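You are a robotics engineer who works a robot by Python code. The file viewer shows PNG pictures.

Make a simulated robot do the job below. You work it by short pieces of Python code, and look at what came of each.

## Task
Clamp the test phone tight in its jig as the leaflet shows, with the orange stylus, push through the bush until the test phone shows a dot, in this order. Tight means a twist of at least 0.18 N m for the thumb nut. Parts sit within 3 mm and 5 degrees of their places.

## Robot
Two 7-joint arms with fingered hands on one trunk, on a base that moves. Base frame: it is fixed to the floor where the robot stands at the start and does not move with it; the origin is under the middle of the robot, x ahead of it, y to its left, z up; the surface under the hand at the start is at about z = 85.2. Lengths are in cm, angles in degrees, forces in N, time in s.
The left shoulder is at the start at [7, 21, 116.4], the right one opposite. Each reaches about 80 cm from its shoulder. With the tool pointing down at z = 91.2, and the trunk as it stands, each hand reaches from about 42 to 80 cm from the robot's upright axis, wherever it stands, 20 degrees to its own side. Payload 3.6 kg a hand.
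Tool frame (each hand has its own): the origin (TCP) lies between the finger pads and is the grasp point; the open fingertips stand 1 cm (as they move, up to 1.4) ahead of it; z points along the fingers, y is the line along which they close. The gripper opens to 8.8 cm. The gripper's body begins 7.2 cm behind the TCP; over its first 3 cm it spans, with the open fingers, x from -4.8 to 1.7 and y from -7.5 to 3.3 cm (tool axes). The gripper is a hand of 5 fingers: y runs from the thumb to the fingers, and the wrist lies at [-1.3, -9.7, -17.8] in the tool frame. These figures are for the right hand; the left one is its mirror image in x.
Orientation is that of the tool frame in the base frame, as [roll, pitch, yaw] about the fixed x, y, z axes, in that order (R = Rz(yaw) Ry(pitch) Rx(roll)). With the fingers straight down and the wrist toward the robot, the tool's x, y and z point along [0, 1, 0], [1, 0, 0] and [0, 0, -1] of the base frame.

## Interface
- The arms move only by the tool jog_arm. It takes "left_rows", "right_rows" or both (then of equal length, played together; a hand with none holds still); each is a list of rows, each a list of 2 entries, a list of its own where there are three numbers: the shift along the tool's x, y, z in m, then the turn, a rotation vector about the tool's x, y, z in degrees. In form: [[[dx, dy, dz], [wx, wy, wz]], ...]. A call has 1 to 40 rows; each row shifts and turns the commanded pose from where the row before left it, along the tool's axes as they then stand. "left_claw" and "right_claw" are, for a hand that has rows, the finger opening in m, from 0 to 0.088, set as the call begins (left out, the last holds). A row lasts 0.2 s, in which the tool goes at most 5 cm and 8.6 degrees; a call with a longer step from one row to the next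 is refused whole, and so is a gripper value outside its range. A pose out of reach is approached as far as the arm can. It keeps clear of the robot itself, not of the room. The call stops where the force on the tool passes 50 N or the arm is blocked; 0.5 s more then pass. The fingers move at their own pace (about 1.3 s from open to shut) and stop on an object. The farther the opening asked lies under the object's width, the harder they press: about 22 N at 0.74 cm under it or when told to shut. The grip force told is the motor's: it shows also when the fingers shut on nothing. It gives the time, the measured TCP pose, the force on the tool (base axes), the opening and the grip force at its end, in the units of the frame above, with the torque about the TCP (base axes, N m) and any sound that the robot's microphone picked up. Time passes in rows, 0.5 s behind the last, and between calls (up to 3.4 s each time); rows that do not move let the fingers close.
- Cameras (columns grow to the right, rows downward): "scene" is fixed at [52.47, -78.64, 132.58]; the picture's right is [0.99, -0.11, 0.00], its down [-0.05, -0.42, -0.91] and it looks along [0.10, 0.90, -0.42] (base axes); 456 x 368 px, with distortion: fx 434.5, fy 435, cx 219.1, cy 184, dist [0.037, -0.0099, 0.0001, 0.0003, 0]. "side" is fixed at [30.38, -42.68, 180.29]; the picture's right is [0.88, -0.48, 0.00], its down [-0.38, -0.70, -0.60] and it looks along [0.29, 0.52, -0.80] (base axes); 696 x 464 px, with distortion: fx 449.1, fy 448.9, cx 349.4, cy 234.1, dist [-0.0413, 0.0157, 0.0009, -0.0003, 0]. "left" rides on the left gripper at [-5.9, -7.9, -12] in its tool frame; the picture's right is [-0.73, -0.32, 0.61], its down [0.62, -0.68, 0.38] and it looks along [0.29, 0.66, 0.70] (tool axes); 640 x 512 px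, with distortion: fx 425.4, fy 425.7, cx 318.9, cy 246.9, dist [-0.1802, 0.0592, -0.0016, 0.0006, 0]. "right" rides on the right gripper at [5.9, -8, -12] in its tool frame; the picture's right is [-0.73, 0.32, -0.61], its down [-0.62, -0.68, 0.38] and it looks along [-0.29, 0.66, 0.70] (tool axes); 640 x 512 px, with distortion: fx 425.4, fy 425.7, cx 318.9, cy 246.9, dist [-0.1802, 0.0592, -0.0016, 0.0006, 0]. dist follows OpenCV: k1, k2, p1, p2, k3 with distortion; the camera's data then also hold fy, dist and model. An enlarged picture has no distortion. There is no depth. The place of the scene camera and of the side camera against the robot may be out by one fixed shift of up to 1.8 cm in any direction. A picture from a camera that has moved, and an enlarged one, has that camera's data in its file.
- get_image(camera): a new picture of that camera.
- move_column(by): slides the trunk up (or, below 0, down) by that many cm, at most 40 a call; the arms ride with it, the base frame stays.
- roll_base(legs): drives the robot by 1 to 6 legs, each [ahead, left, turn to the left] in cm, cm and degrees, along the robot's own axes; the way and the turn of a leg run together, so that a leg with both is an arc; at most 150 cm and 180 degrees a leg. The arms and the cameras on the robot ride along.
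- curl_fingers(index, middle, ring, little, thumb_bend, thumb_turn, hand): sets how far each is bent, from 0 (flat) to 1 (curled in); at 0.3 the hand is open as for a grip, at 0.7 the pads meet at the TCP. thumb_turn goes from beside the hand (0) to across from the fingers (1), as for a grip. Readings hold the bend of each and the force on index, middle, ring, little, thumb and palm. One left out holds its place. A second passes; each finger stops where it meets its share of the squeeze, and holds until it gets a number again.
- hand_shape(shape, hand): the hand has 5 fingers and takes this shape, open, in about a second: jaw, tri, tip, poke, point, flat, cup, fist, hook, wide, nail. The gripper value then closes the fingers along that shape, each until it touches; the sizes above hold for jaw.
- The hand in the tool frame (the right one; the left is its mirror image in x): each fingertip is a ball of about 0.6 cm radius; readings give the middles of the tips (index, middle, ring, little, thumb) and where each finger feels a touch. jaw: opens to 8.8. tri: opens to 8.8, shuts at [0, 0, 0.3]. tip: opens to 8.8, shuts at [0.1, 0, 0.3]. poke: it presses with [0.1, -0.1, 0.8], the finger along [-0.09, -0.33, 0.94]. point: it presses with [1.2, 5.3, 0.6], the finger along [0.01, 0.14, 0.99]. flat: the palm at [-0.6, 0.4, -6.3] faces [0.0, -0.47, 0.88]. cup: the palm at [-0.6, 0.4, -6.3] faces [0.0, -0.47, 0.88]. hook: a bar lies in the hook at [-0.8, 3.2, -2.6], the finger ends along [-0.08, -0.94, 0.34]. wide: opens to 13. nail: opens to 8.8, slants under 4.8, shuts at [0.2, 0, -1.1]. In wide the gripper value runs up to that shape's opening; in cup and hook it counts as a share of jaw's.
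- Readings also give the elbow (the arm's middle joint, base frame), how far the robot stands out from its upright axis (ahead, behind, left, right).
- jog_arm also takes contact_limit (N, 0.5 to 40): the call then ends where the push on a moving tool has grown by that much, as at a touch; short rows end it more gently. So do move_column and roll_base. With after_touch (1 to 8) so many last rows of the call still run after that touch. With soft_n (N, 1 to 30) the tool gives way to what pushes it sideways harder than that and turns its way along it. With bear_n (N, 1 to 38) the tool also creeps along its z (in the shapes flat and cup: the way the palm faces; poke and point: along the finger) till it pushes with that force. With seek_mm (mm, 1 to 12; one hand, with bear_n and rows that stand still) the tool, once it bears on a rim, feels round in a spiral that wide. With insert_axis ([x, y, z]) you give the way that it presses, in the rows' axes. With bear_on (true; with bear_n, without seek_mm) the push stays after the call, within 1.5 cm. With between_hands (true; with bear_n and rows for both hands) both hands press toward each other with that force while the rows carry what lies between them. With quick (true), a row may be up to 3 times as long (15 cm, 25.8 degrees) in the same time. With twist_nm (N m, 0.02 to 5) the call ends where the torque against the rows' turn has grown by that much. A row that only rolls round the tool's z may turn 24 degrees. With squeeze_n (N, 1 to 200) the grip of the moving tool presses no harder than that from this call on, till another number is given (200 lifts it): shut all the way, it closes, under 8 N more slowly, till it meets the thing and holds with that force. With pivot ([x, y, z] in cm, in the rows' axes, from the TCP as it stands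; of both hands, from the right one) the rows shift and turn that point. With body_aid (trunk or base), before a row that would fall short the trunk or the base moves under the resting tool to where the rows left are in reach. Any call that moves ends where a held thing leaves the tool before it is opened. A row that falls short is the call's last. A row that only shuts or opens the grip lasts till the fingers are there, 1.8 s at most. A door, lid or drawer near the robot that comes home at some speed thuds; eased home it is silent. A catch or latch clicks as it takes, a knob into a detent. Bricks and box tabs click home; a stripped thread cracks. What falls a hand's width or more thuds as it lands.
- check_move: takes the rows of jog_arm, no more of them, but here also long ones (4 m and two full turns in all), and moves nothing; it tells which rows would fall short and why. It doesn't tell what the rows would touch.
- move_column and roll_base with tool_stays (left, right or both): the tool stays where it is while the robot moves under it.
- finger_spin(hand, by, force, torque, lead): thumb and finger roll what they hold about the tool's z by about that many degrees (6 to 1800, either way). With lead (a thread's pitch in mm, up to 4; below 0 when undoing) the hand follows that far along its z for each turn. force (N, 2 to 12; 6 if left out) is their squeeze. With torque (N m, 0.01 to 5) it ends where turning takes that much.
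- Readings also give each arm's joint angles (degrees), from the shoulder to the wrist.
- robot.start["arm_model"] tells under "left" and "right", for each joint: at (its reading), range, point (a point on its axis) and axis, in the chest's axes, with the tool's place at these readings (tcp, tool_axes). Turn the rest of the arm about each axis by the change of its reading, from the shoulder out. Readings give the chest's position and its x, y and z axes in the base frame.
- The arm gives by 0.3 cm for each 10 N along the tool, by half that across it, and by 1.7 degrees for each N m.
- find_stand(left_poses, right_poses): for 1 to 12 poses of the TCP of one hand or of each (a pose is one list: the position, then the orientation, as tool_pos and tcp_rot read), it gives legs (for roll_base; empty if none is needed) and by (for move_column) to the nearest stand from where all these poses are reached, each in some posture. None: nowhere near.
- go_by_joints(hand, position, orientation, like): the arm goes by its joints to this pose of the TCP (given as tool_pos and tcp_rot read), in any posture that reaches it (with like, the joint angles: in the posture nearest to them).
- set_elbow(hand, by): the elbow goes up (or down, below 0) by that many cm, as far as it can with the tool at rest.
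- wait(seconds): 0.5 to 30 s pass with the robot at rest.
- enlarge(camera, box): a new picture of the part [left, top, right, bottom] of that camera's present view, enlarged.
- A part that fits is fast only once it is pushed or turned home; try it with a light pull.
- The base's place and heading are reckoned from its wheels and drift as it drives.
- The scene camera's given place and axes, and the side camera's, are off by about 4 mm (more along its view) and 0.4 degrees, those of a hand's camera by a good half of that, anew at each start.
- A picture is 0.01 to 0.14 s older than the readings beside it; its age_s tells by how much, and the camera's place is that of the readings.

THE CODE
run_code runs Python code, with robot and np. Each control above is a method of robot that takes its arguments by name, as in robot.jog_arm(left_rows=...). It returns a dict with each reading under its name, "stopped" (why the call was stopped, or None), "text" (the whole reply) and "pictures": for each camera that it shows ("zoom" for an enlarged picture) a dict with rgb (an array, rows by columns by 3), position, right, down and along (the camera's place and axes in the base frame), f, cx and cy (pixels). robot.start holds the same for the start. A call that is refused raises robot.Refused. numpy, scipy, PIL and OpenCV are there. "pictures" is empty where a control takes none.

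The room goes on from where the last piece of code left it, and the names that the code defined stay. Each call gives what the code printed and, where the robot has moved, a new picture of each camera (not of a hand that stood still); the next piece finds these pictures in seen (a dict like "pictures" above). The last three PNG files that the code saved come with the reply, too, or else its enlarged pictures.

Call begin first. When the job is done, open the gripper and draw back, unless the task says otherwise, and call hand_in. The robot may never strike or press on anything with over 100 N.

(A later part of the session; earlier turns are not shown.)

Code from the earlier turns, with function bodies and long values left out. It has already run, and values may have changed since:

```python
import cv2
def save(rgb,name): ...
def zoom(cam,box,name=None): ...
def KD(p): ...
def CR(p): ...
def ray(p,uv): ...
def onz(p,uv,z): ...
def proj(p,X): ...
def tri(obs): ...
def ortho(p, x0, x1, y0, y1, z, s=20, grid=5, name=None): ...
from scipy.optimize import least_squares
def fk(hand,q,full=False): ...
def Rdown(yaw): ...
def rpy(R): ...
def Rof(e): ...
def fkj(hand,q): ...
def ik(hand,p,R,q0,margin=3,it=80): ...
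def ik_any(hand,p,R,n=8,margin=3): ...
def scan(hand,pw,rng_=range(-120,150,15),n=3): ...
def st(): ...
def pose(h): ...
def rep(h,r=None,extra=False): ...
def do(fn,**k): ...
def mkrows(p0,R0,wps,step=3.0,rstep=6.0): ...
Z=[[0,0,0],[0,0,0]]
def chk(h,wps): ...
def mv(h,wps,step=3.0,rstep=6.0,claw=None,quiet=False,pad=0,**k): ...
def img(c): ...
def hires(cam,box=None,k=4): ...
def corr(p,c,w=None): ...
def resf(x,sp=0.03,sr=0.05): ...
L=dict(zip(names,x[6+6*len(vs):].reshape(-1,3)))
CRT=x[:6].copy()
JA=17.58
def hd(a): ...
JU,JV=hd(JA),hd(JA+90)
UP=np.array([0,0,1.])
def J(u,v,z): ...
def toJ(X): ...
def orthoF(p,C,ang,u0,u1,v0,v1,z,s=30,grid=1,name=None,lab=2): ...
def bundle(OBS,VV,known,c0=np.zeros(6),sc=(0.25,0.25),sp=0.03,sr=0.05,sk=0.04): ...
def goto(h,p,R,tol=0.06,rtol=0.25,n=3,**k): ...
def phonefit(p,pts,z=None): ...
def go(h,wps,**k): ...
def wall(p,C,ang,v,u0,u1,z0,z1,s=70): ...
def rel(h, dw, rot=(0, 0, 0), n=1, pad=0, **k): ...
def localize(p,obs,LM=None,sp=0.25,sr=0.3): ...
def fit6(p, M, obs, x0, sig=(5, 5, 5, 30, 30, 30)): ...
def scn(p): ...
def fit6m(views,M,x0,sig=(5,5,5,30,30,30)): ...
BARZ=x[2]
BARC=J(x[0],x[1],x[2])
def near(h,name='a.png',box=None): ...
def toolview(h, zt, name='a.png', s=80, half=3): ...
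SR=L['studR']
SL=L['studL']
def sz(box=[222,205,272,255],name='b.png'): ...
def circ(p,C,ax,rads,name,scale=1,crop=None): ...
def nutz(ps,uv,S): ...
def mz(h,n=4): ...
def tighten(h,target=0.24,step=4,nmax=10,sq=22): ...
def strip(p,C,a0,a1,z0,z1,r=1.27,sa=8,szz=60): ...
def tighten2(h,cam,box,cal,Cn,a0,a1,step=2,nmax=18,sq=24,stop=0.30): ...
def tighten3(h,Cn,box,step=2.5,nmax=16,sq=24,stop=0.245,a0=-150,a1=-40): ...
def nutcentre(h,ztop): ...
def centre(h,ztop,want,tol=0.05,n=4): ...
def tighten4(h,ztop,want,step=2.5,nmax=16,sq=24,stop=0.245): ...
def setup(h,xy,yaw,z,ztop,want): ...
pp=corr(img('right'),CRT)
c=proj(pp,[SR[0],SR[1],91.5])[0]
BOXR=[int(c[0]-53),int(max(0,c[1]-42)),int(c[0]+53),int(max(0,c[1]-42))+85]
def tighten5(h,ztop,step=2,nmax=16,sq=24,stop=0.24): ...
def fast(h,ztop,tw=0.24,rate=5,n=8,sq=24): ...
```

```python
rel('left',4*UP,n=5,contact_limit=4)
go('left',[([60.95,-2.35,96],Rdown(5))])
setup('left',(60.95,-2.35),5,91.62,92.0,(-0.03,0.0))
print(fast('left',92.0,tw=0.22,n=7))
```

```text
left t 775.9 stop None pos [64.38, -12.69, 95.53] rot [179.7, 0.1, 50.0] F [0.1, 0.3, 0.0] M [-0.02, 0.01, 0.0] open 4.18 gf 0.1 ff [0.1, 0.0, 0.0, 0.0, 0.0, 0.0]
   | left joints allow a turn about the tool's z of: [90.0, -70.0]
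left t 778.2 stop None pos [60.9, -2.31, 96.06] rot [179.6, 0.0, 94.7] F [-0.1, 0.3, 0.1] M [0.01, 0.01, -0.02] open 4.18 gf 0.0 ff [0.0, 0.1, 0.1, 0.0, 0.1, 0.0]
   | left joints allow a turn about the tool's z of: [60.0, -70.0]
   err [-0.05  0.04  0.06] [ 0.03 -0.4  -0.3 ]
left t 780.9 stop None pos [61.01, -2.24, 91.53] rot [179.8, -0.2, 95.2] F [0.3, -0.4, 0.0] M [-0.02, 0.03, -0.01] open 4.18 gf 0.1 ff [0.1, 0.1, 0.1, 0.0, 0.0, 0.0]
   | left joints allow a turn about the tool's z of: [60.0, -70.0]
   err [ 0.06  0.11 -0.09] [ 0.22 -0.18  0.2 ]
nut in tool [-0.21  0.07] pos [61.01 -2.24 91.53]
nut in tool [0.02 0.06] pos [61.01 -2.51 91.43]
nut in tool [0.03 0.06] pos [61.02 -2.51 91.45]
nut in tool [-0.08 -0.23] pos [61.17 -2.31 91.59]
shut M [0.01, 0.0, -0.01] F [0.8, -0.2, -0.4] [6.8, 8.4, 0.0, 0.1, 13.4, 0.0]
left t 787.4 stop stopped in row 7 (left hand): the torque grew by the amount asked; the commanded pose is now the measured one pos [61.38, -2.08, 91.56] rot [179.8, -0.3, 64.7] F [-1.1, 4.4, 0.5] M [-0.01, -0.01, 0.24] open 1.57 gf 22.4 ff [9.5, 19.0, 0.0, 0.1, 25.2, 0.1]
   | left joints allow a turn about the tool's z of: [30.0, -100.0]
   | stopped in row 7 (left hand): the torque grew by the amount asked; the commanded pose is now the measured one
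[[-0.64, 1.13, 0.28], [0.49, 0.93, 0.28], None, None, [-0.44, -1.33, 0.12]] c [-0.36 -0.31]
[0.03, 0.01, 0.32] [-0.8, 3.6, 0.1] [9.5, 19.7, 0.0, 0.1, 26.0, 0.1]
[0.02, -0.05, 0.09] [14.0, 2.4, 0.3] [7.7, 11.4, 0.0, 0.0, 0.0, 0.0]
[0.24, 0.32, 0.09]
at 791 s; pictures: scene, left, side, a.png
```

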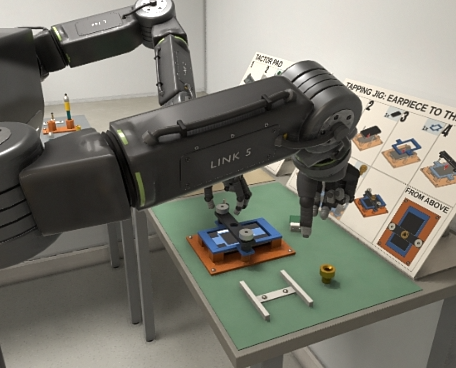

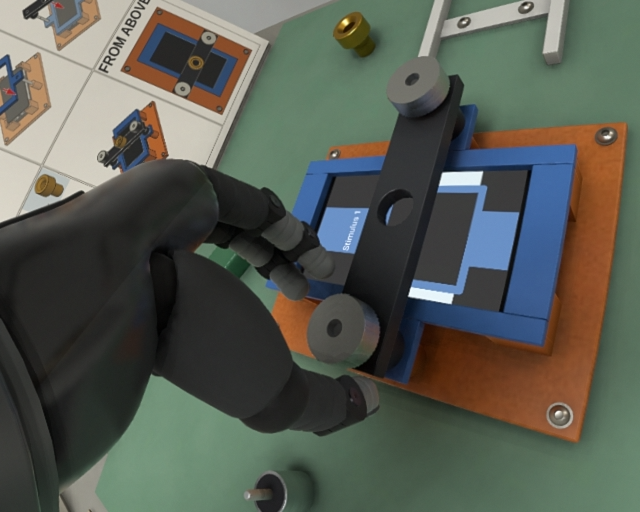

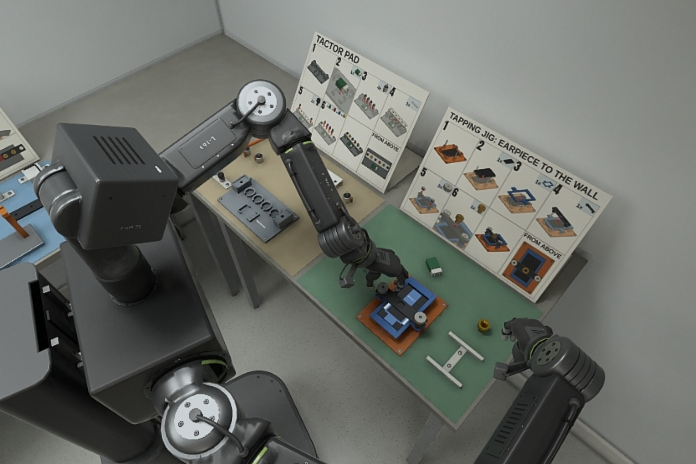

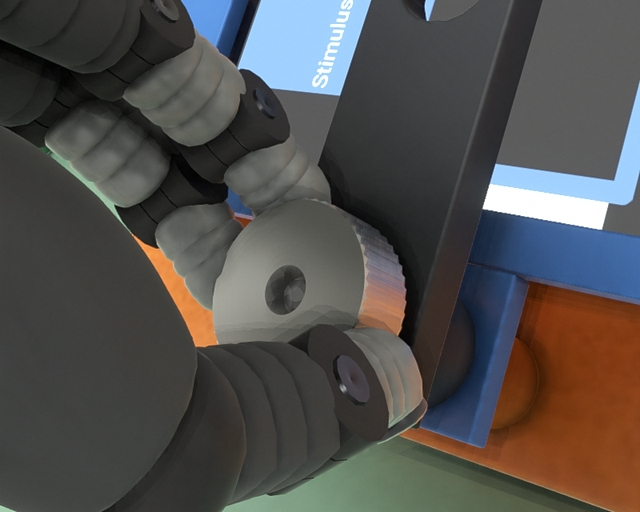

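```python
rel('left',5*UP,n=6,contact_limit=5)
go('left',[([61,8,103],Rdown(-25)),([59,27,107],Rdown(-20))])
r=do('hand_shape',shape='tip',hand='right'); r=do('jog_arm',right_rows=[Z],right_claw=0.042)
BU=L['bush']; BY=22
go('right',[([BU[0],BU[1],98],Rdown(BY))])
goto('right',[BU[0],BU[1],90.8],Rdown(BY),step=1,n=1); rep('right',extra=True)
p=corr(hires('right',[150,230,420,480],k=3),CRT)
orthoF(p,BU,BY,-3,3,-3,3,88.14,s=80,grid=0.5,lab=1,name='a.png')
ps=sz([290,232,366,293],None); circ(ps,BU,UP,[(1.2,0),(1.2,-1.2),(0.75,-2.9)],'b.png',2,300);
```

```text
left t 793.2 stop None pos [61.3, -2.12, 96.53] rot [179.8, -0.4, 64.7] F [0.1, 0.9, 0.2] M [0.01, 0.0, 0.02] open 4.34 gf 0.1 ff [0.0, 0.0, 0.0, 0.0, 0.0, 0.1]
   | left joints allow a turn about the tool's z of: [30.0, -100.0]
left t 796.9 stop None pos [59.12, 27.05, 106.83] rot [-179.9, 0.5, 69.6] F [-1.4, 0.1, 0.3] M [0.0, -0.01, 0.03] open 4.34 gf 0.0 ff [0.0, 0.1, 0.0, 0.0, 0.0, 0.1]
   | left joints allow a turn about the tool's z of: [90.0, -80.0]
   err [ 0.12  0.05 -0.17] [-0.43  0.27 -0.4 ]
right t 801.1 stop None pos [77.21, -19.19, 98.01] rot [179.8, 0.1, 112.1] F [0.1, -0.3, -0.8] M [-0.02, -0.01, -0.04] open 4.02 gf 0.0 ff [0.0, 0.0, 0.0, 0.0, 0.0, 0.1]
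   | right joints allow a turn about the tool's z of: [100.0, -60.0]
   err [-0.11  0.28  0.01] [-0.02 -0.22  0.1 ]
right t 803.7 stop None pos [77.52, -19.47, 90.82] rot [180.0, 0.1, 111.6] F [0.1, 0.4, 0.1] M [-0.02, 0.02, 0.0] open 4.02 gf 0.0 ff [0.1, 0.0, 0.0, 0.0, 0.0, 0.0]
   | right joints allow a turn about the tool's z of: [110.0, -60.0]
   err [0.2  0.   0.02] [-0.09 -0.04 -0.4 ]
right t 803.7 stop None pos [77.52, -19.47, 90.82] rot [180.0, 0.1, 111.6] F [0.1, 0.4, 0.1] M [-0.02, 0.02, 0.0] open 4.02 gf 0.0 ff [0.1, 0.0, 0.0, 0.0, 0.0, 0.0]
   | right joints allow a turn about the tool's z of: [110.0, -60.0]
   q [82.5, 43.2, -93.2, 80.7, 71.8, -45.8, 23.1] elbow [44.28, -39.73, 113.83] tips [[0.01, 2.6, 0.33], [-0.72, -0.34, -4.06], [-2.08, -0.55, -4.63], [-2.94, -0.68, -5.22], [0.04, -2.8, 0.3]]
at 804 s; pictures: scene, right, left, side, a.png, b.png
```

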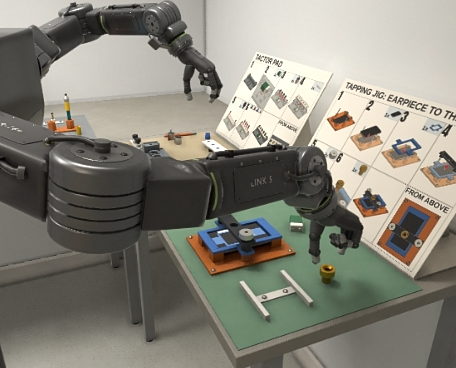

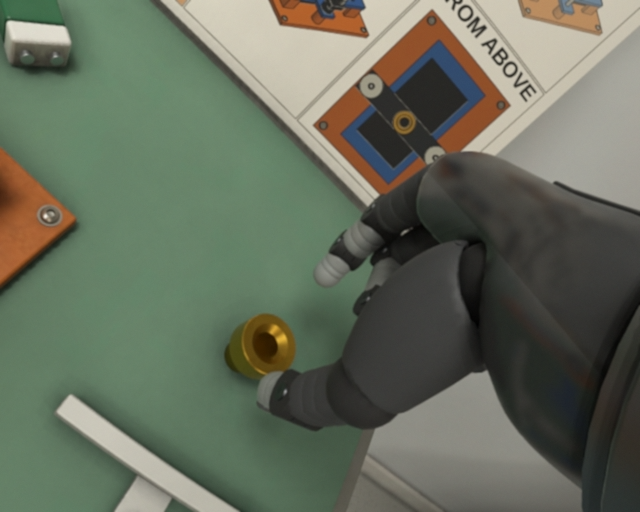

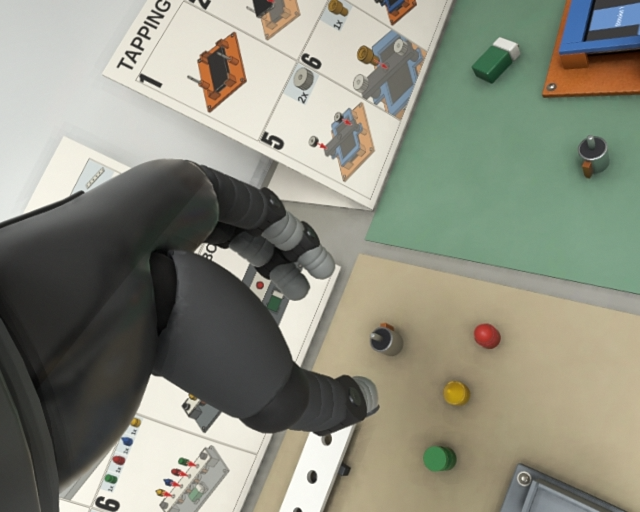

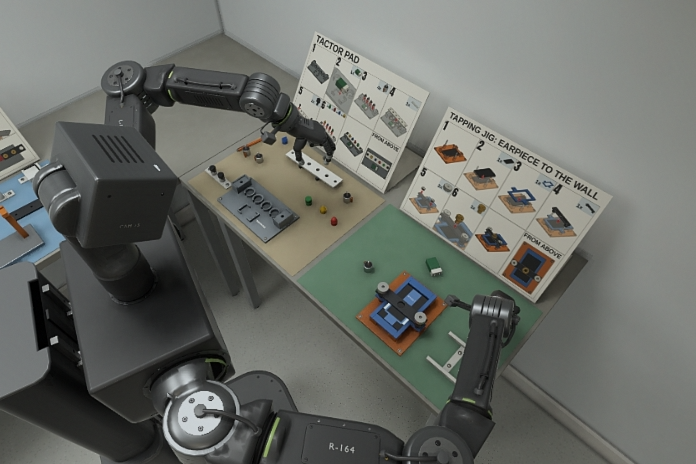

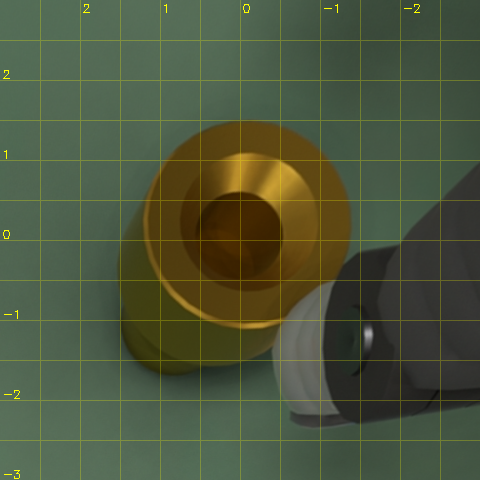

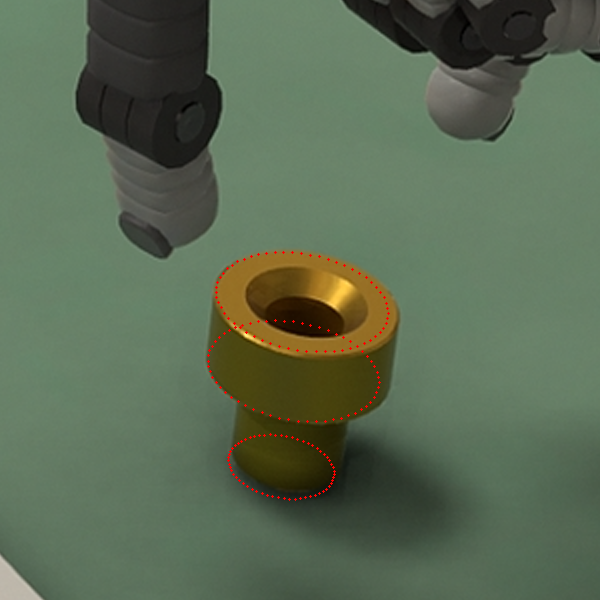

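```python
g=BU+0.12*hd(BY)-0.2*hd(BY+90)
goto('right',[g[0],g[1],87.85],Rdown(BY),step=0.4,contact_limit=3,n=1)
toolview('right',pose('right')[0][2]-88.14); ps=sz([290,232,366,293])
```

```text
right t 806.1 stop None pos [77.5, -19.59, 87.95] rot [-180.0, 0.0, 112.1] F [0.5, 0.7, -0.2] M [0.02, -0.02, 0.01] open 4.03 gf 0.0 ff [0.0, 0.0, 0.0, 0.0, 0.0, 0.1]
   | right joints allow a turn about the tool's z of: [110.0, -60.0]
   err [-0.    0.02  0.1 ] [-0.   0.   0.1]
at 806 s; pictures: scene, right, side, a.png, b.png
```

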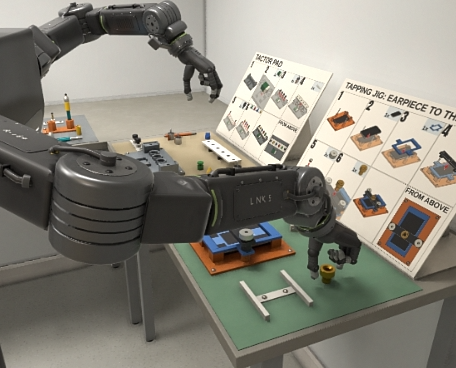

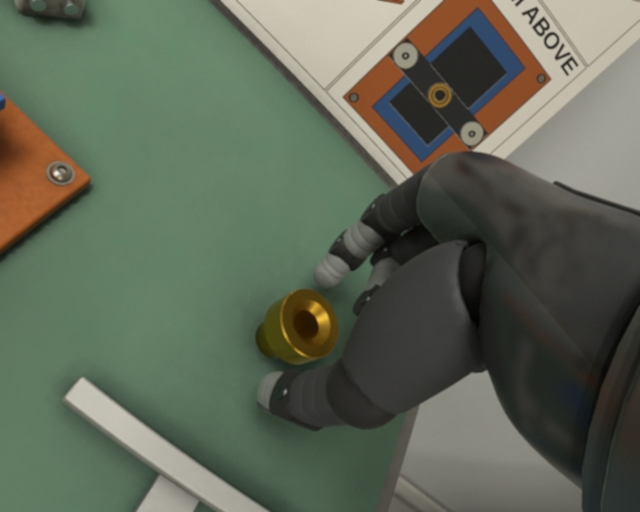

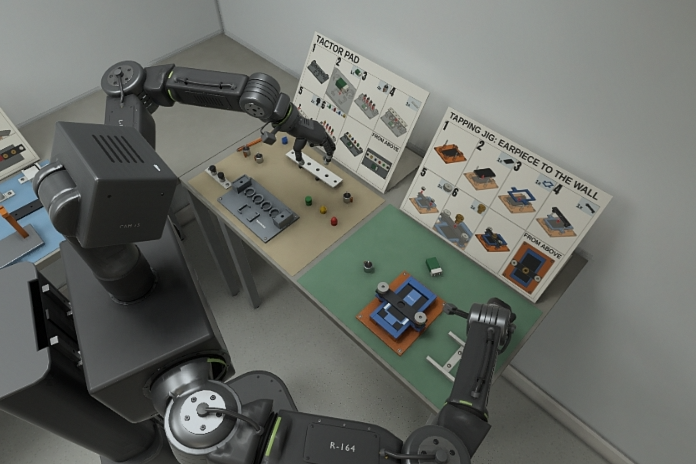

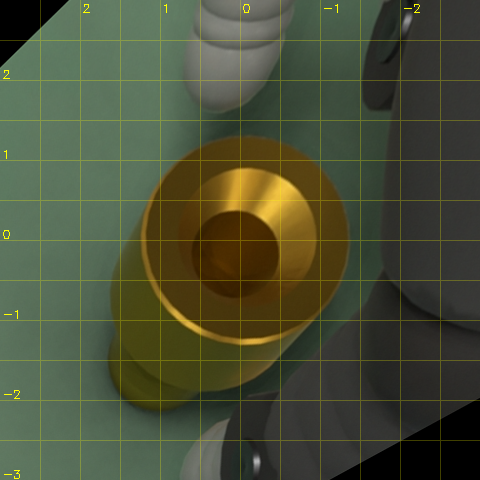

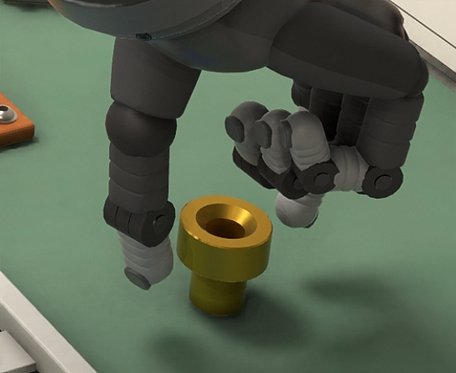

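```python
print(rep('right'))
print(L.keys())
print(BU,BY,BARC,BARZ,SL,SR)
```

```text
right t 806.1 stop None pos [77.5, -19.59, 87.95] rot [-180.0, 0.0, 112.1] F [0.5, 0.7, -0.2] M [0.02, -0.02, 0.01] open 4.03 gf 0.0 ff [0.0, 0.0, 0.0, 0.0, 0.0, 0.1]
   | right joints allow a turn about the tool's z of: [110.0, -60.0]
None
dict_keys(['bFL', 'bFR', 'barC', 'barL', 'barR', 'bush', 'fFL', 'fFR', 'frL', 'frR', 'nut1', 'scrFL', 'scrFR', 'scrNR', 'standF', 'standN', 'studL', 'studR', 'scrNL', 'bossR', 'bossL', 'p_bBL', 'p_bBR', 'p_cam', 'p_sqTL', 'p_sqTR', 'p_sqBL', 'p_sqBR', 'p_wBL', 'p_wBR', 'p_wTL', 'p_bTL', 'p_bTR', 'nutR'])
[ 77.32 -19.47  88.14] 22 [62.62 -7.39 90.56] 90.56379807706797 [61.   -2.3  91.73] [ 64.25 -12.56  91.71]
at 806 s; pictures: none, as the robot has not moved
```

```python
q=toolview('right',-0.19)
save(img('right')['rgb'],'b.png')
save(img('scene')['rgb'],'c.png')
print(st()['right_fingertips'])
```

```text
[[0.01, 2.6, 0.33], [-0.72, -0.34, -4.06], [-2.08, -0.55, -4.63], [-2.94, -0.68, -5.22], [0.04, -2.8, 0.3]]
at 806 s; pictures: a.png, b.png, c.png
```

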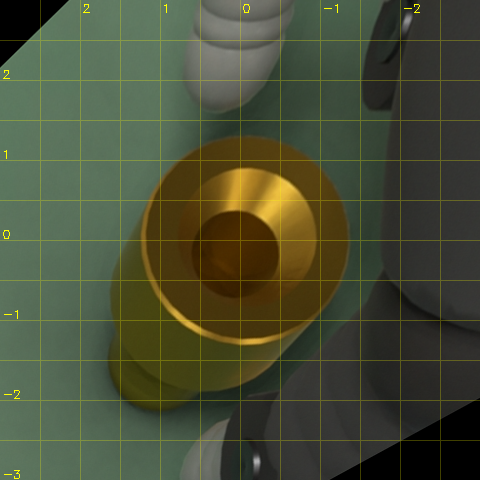

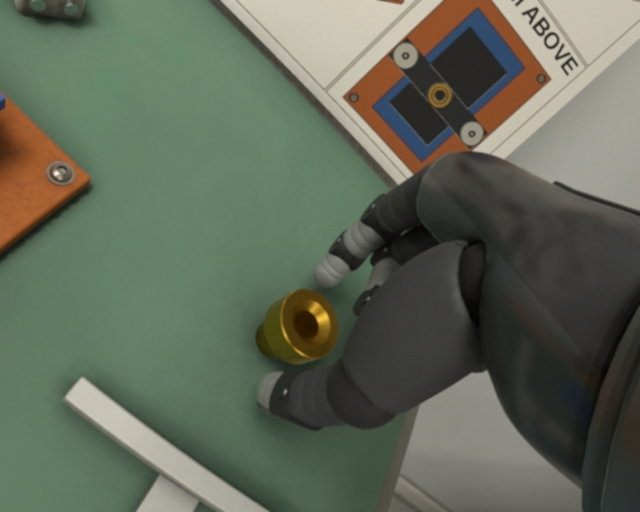

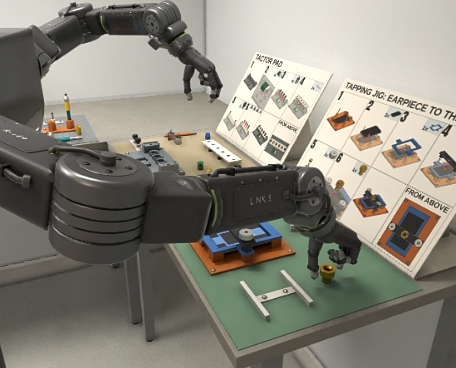

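```python
do('jog_arm',right_rows=[[[-0.0008,0,0.0008],[0,0,0]],Z],right_claw=0.034,squeeze_n=9); rep('right',extra=True)
do('jog_arm',right_rows=[Z]*6,right_claw=0.012,squeeze_n=9); rep('right',extra=True)
q=toolview('right',-0.27)
```

```text
right t 807.1 stop None pos [77.3, -19.83, 87.8] rot [-179.9, 0.0, 112.1] F [0.3, -0.2, 0.2] M [0.0, 0.02, 0.0] open 3.39 gf 0.0 ff [0.0, 0.0, 0.0, 0.0, 0.0, 0.0]
   | right joints allow a turn about the tool's z of: [110.0, -60.0]
   q [79.1, 42.4, -93.4, 78.4, 70.8, -42.5, 21.8] elbow [44.04, -39.49, 112.23] tips [[0.07, 2.15, 0.25], [-0.72, -0.34, -4.06], [-2.08, -0.55, -4.63], [-3.12, -0.76, -5.29], [-0.07, -2.29, 0.2]]
right t 809.1 stop None pos [77.31, -19.84, 87.8] rot [-179.9, 0.0, 112.1] F [-0.6, -0.6, 0.5] M [0.0, 0.0, 0.0] open 2.24 gf 8.7 ff [8.0, 0.1, 0.1, 0.0, 8.0, 0.0]
   | right joints allow a turn about the tool's z of: [110.0, -60.0]
   q [79.1, 42.4, -93.4, 78.4, 70.8, -42.5, 21.8] elbow [44.04, -39.49, 112.23] tips [[-0.01, 1.63, 0.26], [-0.72, -0.24, -4.88], [-2.09, -0.48, -5.41], [-3.06, -0.7, -5.91], [0.01, -1.7, 0.1]]
at 809 s; pictures: scene, right, side, a.png
```

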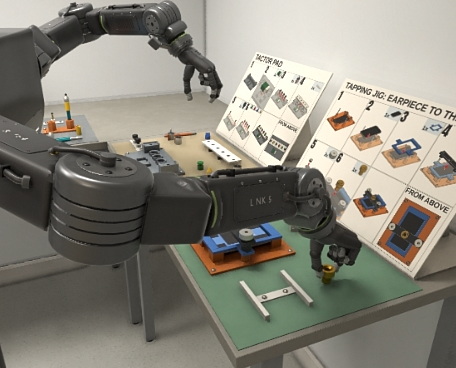

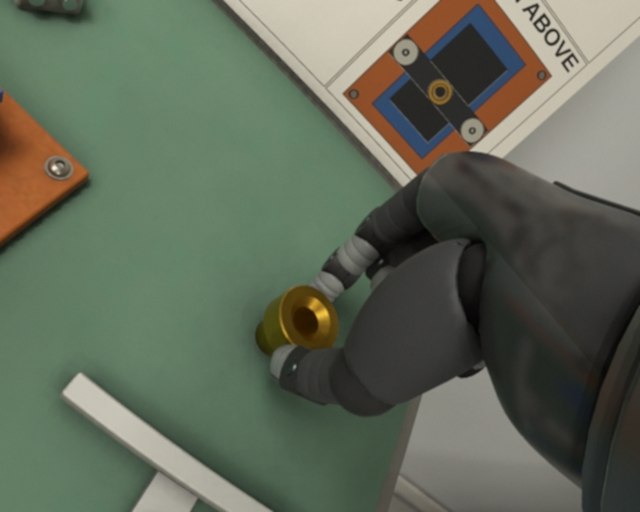

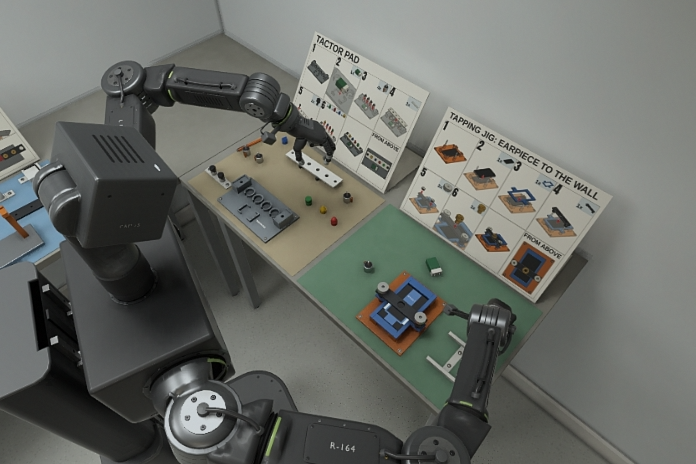

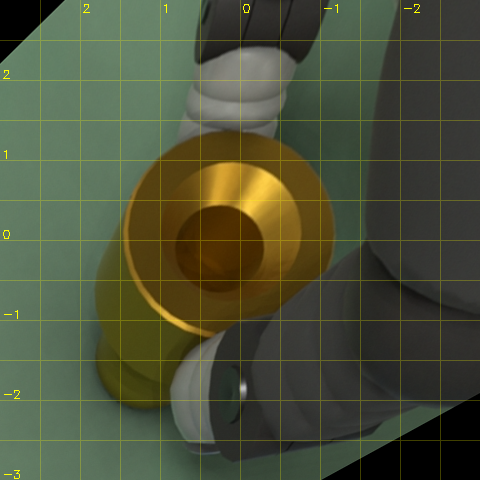

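```python
rel('right',[0,0,1.6],n=3)
q=toolview('right',-0.34,name='a.png')
rel('right',[0,0,7],n=5)
q=toolview('right',-0.34,name='b.png')
```

```text
right t 810.1 stop None pos [77.45, -19.91, 89.35] rot [-180.0, 0.1, 112.1] F [-0.1, -0.2, -1.0] M [-0.01, -0.01, 0.0] open 2.24 gf 8.1 ff [8.0, 0.0, 0.0, 0.1, 8.0, 0.0]
   | right joints allow a turn about the tool's z of: [110.0, -60.0]
right t 811.7 stop None pos [77.38, -19.63, 96.3] rot [-180.0, 0.0, 112.1] F [0.5, -0.5, 0.0] M [-0.01, -0.02, -0.01] open 2.24 gf 8.9 ff [8.0, 0.1, 0.0, 0.1, 7.9, 0.0]
   | right joints allow a turn about the tool's z of: [100.0, -60.0]
at 812 s; pictures: scene, right, side, a.png, b.png
```

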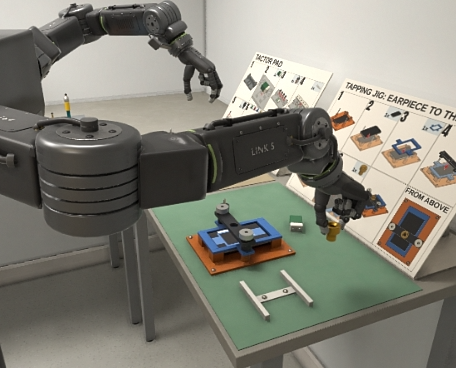

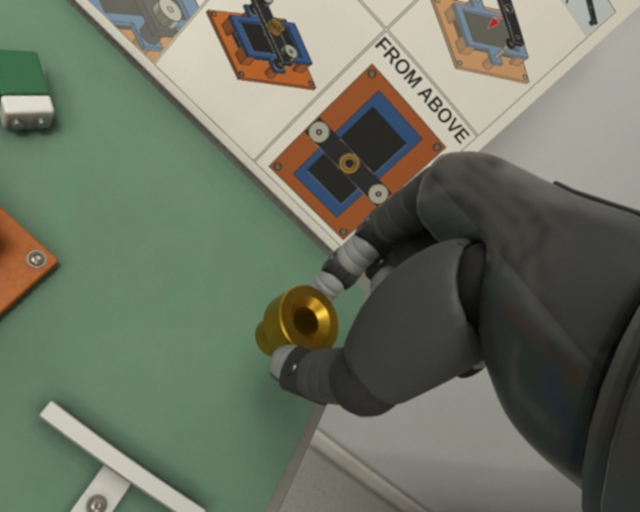

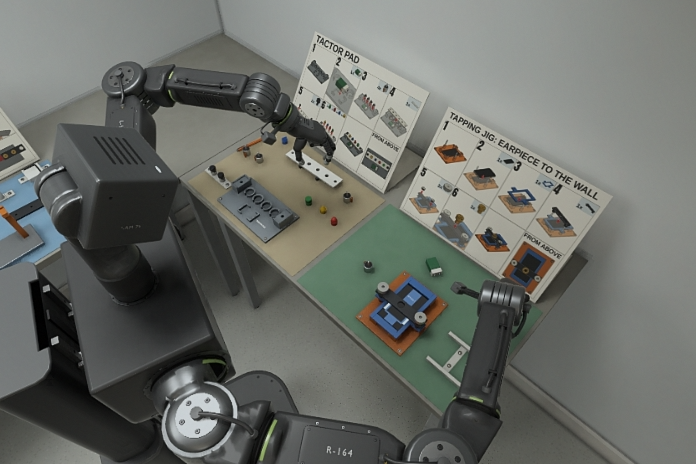

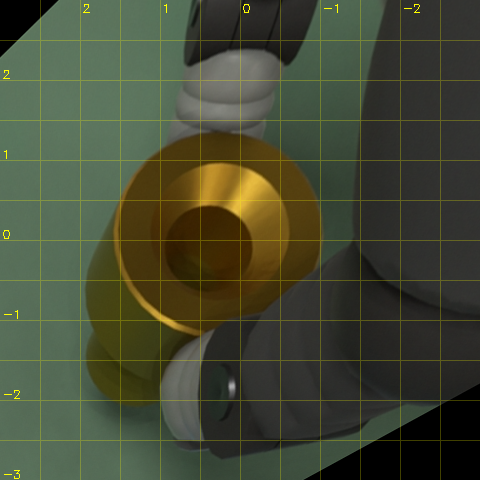

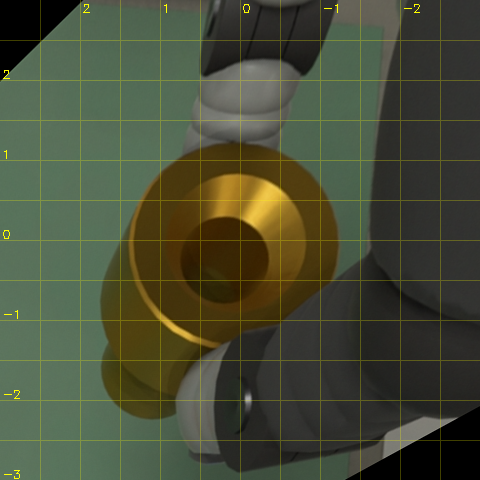

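```python
Rb=Rdown(JA)
go('right',[(np.array([70,-13.5,97.5]),Rdown(20)),(J(-1.3,0,97.0),Rb)],step=2.0)
goto('right',J(-1.3,0,95.0),Rb,step=1.0,n=1)
p=near('right',name='a.png',box=[150,200,400,440]); PN=p
ps=sz([205,195,280,256],'b.png')
```

```text
right t 814.1 stop None pos [62.74, -7.62, 96.9] rot [179.9, 0.0, 107.5] F [0.2, 0.3, -0.8] M [0.04, 0.03, 0.04] open 2.24 gf 8.7 ff [8.0, 0.0, 0.0, 0.1, 8.0, 0.0]
   | right joints allow a turn about the tool's z of: [110.0, -130.0]
   err [ 0.1 -0.2 -0.1] [ 0.03 -0.1  -0.08]
right t 815.8 stop None pos [62.72, -7.42, 94.95] rot [-180.0, 0.0, 107.6] F [-0.6, 0.9, -0.9] M [0.03, 0.01, 0.01] open 2.24 gf 9.5 ff [7.9, 0.0, 0.0, 0.1, 7.9, 0.1]
   | right joints allow a turn about the tool's z of: [110.0, -130.0]
   err [ 0.08  0.   -0.05] [-0.    0.    0.02]
at 816 s; pictures: scene, right, side, a.png, b.png
```

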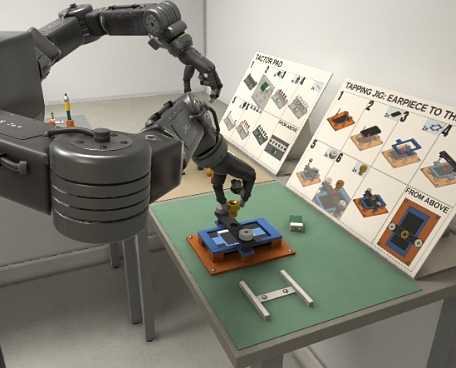

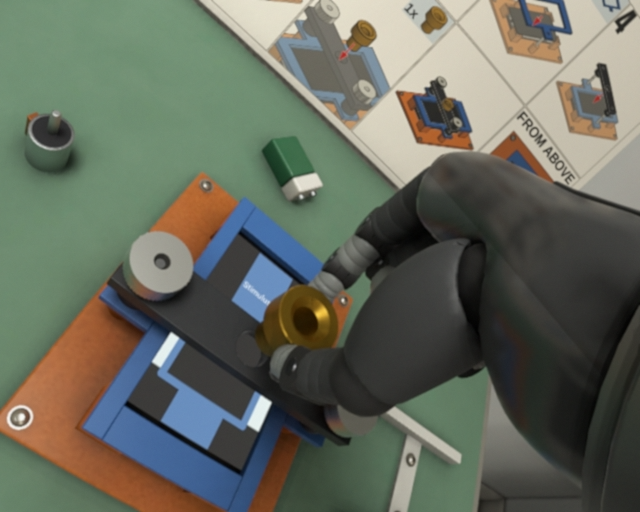

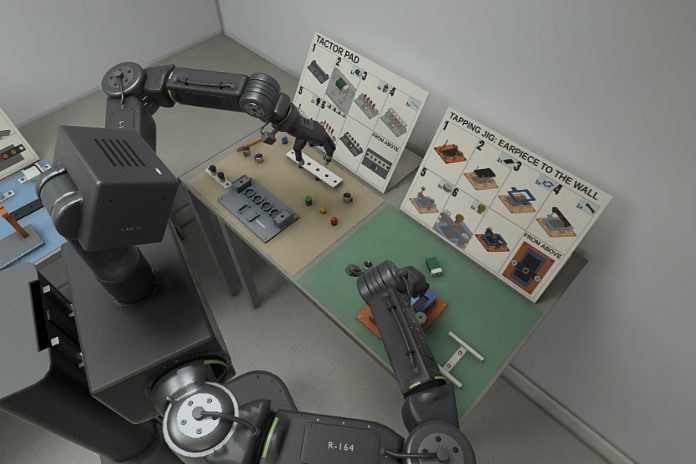

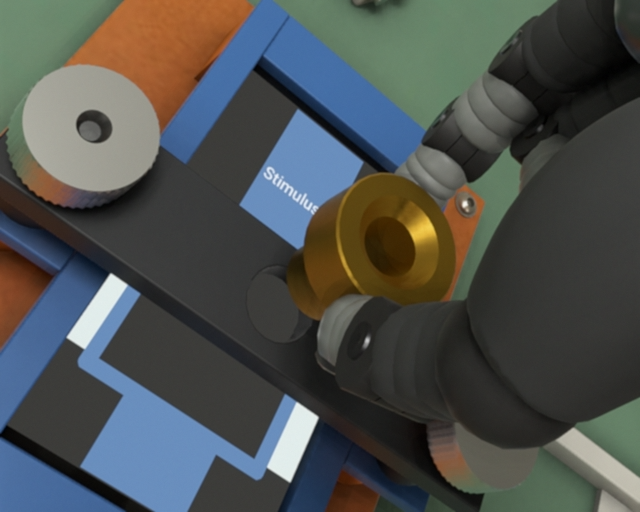

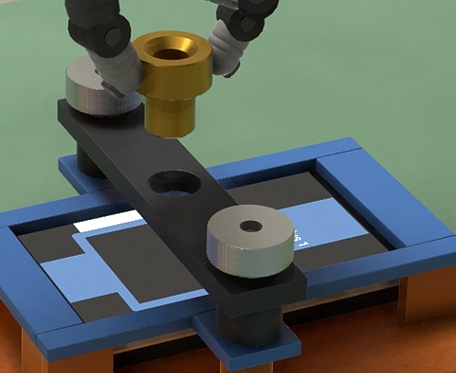

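```python
P,R=pose('right')
p=near('right',name=None,box=[215,270,345,375]); ps=sz([218,196,248,226],None); ps2=sz([215,212,250,240],None)
H0=J(-1.3,0.0,90.56)
im1=circ(p,H0,UP,[(0.825,0)],None)
p2=dict(p); p2['rgb']=im1
Bt=P+R@np.array([0.12,0.03,-0.34])
im1=circ(p2,Bt,UP,[(1.3,0),(0.775,-2.85),(1.3,-1.2)],'a.png',scale=1)
ps=sz([212,194,252,234],None)
im2=circ(ps,H0,UP,[(0.825,0)],None); p3=dict(ps); p3['rgb']=im2
circ(p3,Bt,UP,[(1.3,0),(0.775,-2.85),(1.3,-1.2)],'b.png',scale=2)
print(toJ(Bt),toJ(P))
```

```text
[-1.2   0.1  95.29] [-1.23 -0.02 94.95]
at 816 s; pictures: a.png, b.png
```

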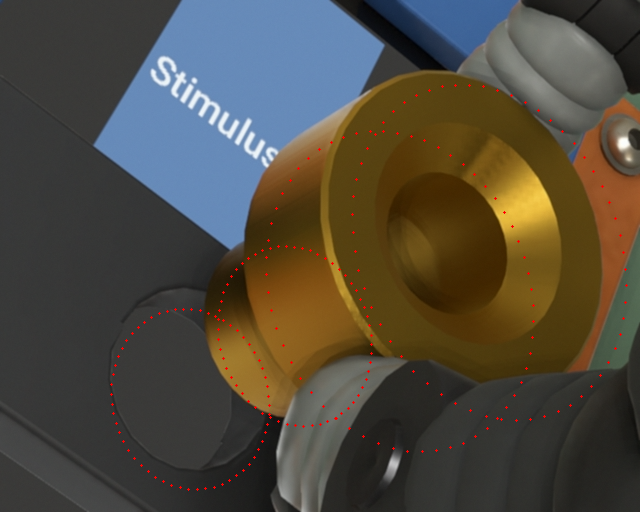

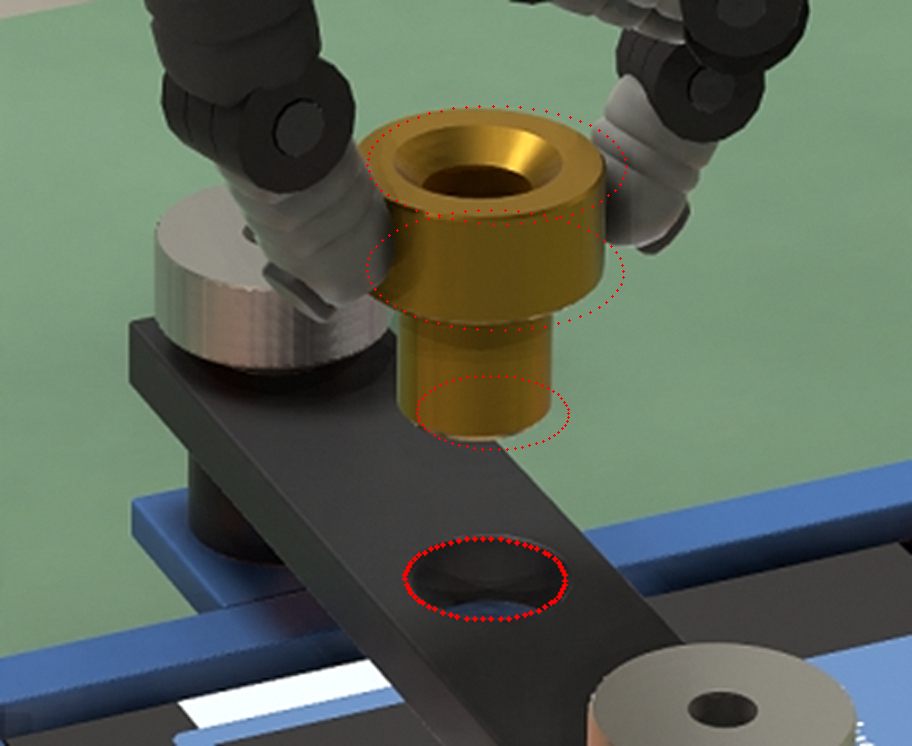

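```python
def cfit(p,pts,z,r,c0):
    X=np.array([onz(p,u,z) for u in pts])[:,:2]
    s=least_squares(lambda c:np.linalg.norm(X-c,axis=1)-r,np.array(c0)[:2]); return np.r_[s.x,z],np.round(s.fun,2)
h,e=cfit(p,[(109,360),(125,310),(150,292),(180,287),(130,435),(170,466),(205,469),(250,445),(266,415)],90.56,0.825,H0); print('hole',toJ(h),e)
top=[(440,71),(390,82),(345,125),(322,200),(335,290),(385,355),(600,260),(585,335),(580,180),(510,95)]
for z in (95.1,95.29,95.5):
    b,e=cfit(p,top,z,1.3,Bt); print('top',toJ(b),e)
b2,e=cfit(p,[(205,310),(212,275),(235,248),(220,370),(250,403),(280,416)],95.29-2.85,0.775,Bt); print('bot',toJ(b2),e)
# scene
for nm,uv,z in (('hole',(488/2,576/2),90.56),('top',(479/2,163/2),95.29),('bot',(475/2,402/2),95.29-2.85)):
    print(nm,toJ(onz(ps,uv,z)))
```

```text
hole [-1.15  0.11 90.56] [0.01 0.05 0.04 0.02 0.01 0.02 0.02 0.04 0.04]
top [-1.12  0.28 95.1 ] [ 0.01 -0.01 -0.01  0.02  0.06 -0.    0.03 -0.    0.02  0.02]
top [-1.26  0.36 95.29] [-0.01 -0.02 -0.02 -0.    0.03 -0.03  0.   -0.03  0.01  0.01]
top [-1.41  0.45 95.5 ] [-0.02 -0.03 -0.03 -0.02  0.01 -0.06 -0.03 -0.06 -0.02 -0.01]
bot [-1.19  0.25 92.44] [-0.01  0.01  0.   -0.01  0.    0.01]
hole [-1.25  0.02 90.56]
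top [-1.35  0.17 95.29]
bot [-1.27  0.35 92.44]
at 816 s; pictures: none, as the robot has not moved
```

```python
rel('right',0.08*JU-0.16*JV+np.array([0,0,-1.6]),n=4,contact_limit=3)
P,R=pose('right'); print(toJ(P))
p=near('right',name='a.png',box=[215,270,345,375]); ps=sz([212,200,252,240],None); save(cv2.resize(ps['rgb'],None,fx=2,fy=2,interpolation=cv2.INTER_CUBIC),'b.png')
```

```text
right t 817.1 stop None pos [62.91, -7.66, 93.24] rot [-180.0, 0.0, 107.6] F [0.2, 0.7, -0.5] M [-0.02, 0.0, 0.02] open 2.24 gf 8.9 ff [8.0, 0.0, 0.1, 0.0, 8.0, 0.0]
   | right joints allow a turn about the tool's z of: [120.0, -130.0]
[-1.12 -0.31 93.24]
at 817 s; pictures: scene, right, side, a.png, b.png
```

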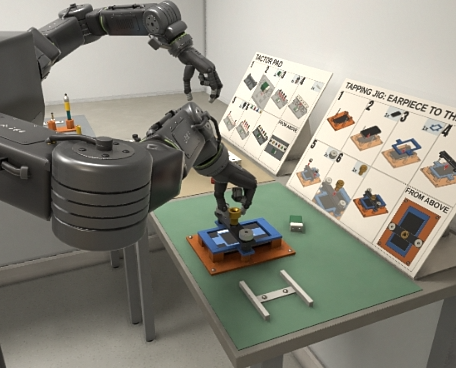

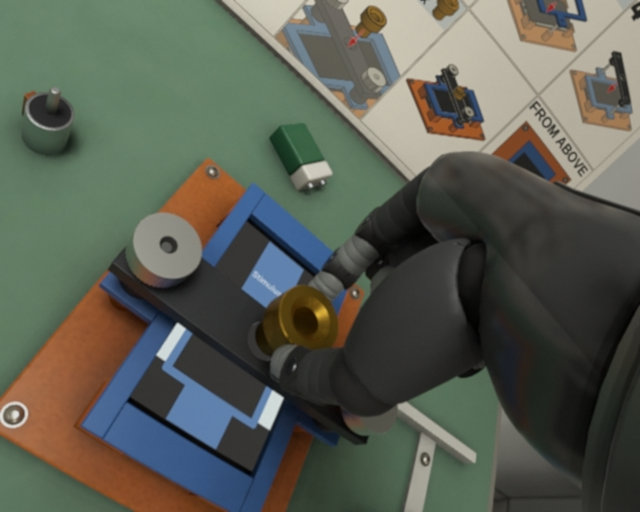

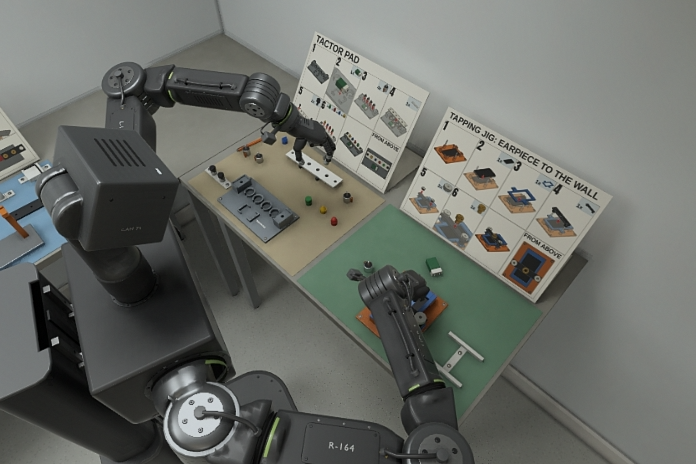

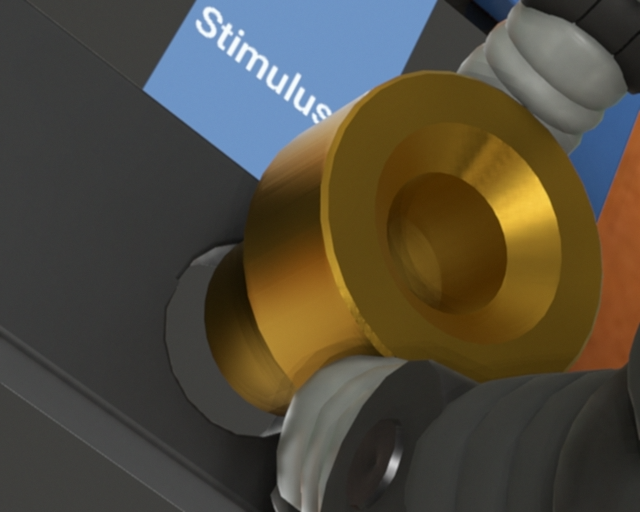

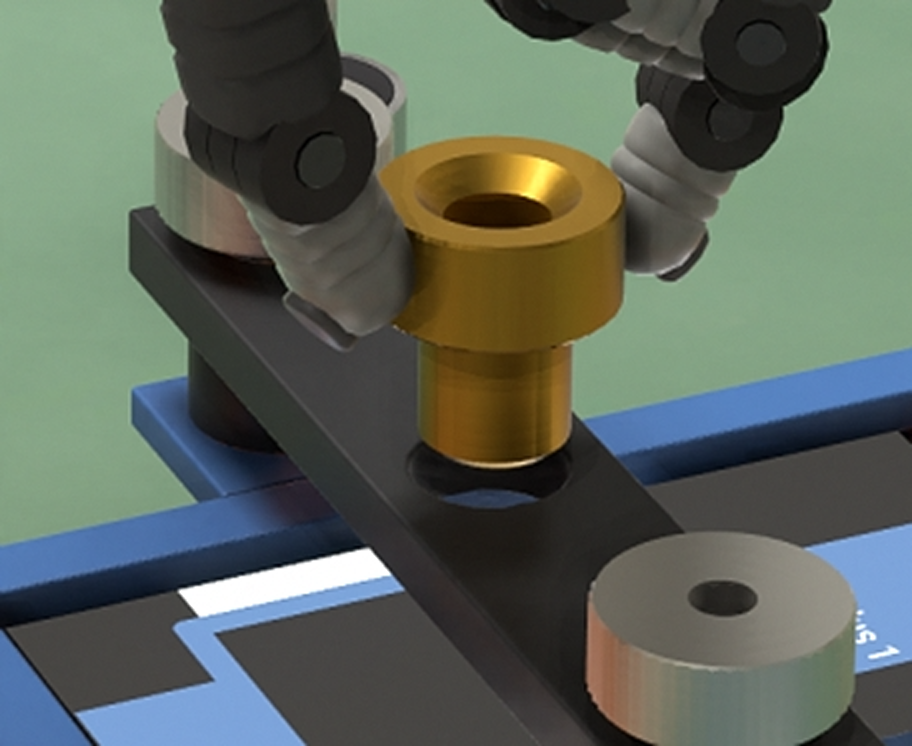

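```python
h,e=cfit(p,[(165,330),(178,280),(205,252),(235,243),(172,375),(200,418),(240,435),(275,433)],90.56,0.825,H0); print('hole',toJ(h),e)
hs=onz(ps,(490/2,464/2),90.56); print(toJ(hs))
for z in (90.7,90.8,90.9,91.0,91.1):
    b2,e=cfit(p,[(205,310),(212,275),(220,370),(250,403),(280,416)],z,0.775,Bt); 
    bs=onz(ps,(495/2,426/2),z)
    print(z,'hand',toJ(b2)-toJ(h),'scene',toJ(bs)-toJ(hs))
```

```text
hole [-1.19  0.08 90.56] [-0.02 -0.01  0.01  0.02  0.    0.03  0.   -0.  ]
[-1.23  0.02 90.56]
90.7 hand [ 0.23 -0.17  0.14] scene [0.28 0.47 0.14]
90.8 hand [ 0.18 -0.14  0.24] scene [0.2  0.31 0.24]
90.9 hand [ 0.13 -0.1   0.34] scene [0.12 0.15 0.34]
91.0 hand [ 0.08 -0.07  0.44] scene [ 0.05 -0.    0.44]
91.1 hand [ 0.02 -0.03  0.54] scene [-0.03 -0.16  0.54]
at 817 s; pictures: none, as the robot has not moved
```

```python
r=rel('right',-0.04*JU+0.04*JV+np.array([0,0,-0.3]),n=2,contact_limit=3)
r=rel('right',np.array([0,0,-0.8]),n=8,contact_limit=3)
P,R=pose('right'); print(toJ(P))
p=near('right',name='a.png',box=[215,270,345,375]); ps=sz([212,200,252,240],None); save(cv2.resize(ps['rgb'],None,fx=2,fy=2,interpolation=cv2.INTER_CUBIC),'b.png')
```

```text
right t 817.9 stop None pos [62.73, -7.64, 93.13] rot [-180.0, 0.0, 107.6] F [-0.6, -0.5, -0.1] M [0.03, 0.01, 0.01] open 2.24 gf 9.3 ff [8.0, 0.0, 0.0, 0.0, 8.1, 0.1]
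   | right joints allow a turn about the tool's z of: [120.0, -130.0]
right t 820.1 stop None pos [62.98, -7.55, 92.24] rot [179.9, 0.0, 107.6] F [1.1, 0.6, -0.3] M [0.0, -0.02, 0.03] open 2.08 gf 8.8 ff [7.7, 0.1, 0.1, 0.1, 7.5, 0.0]
   | right joints allow a turn about the tool's z of: [120.0, -140.0]
[-1.02 -0.22 92.24]
at 820 s; pictures: scene, right, side, a.png, b.png
```

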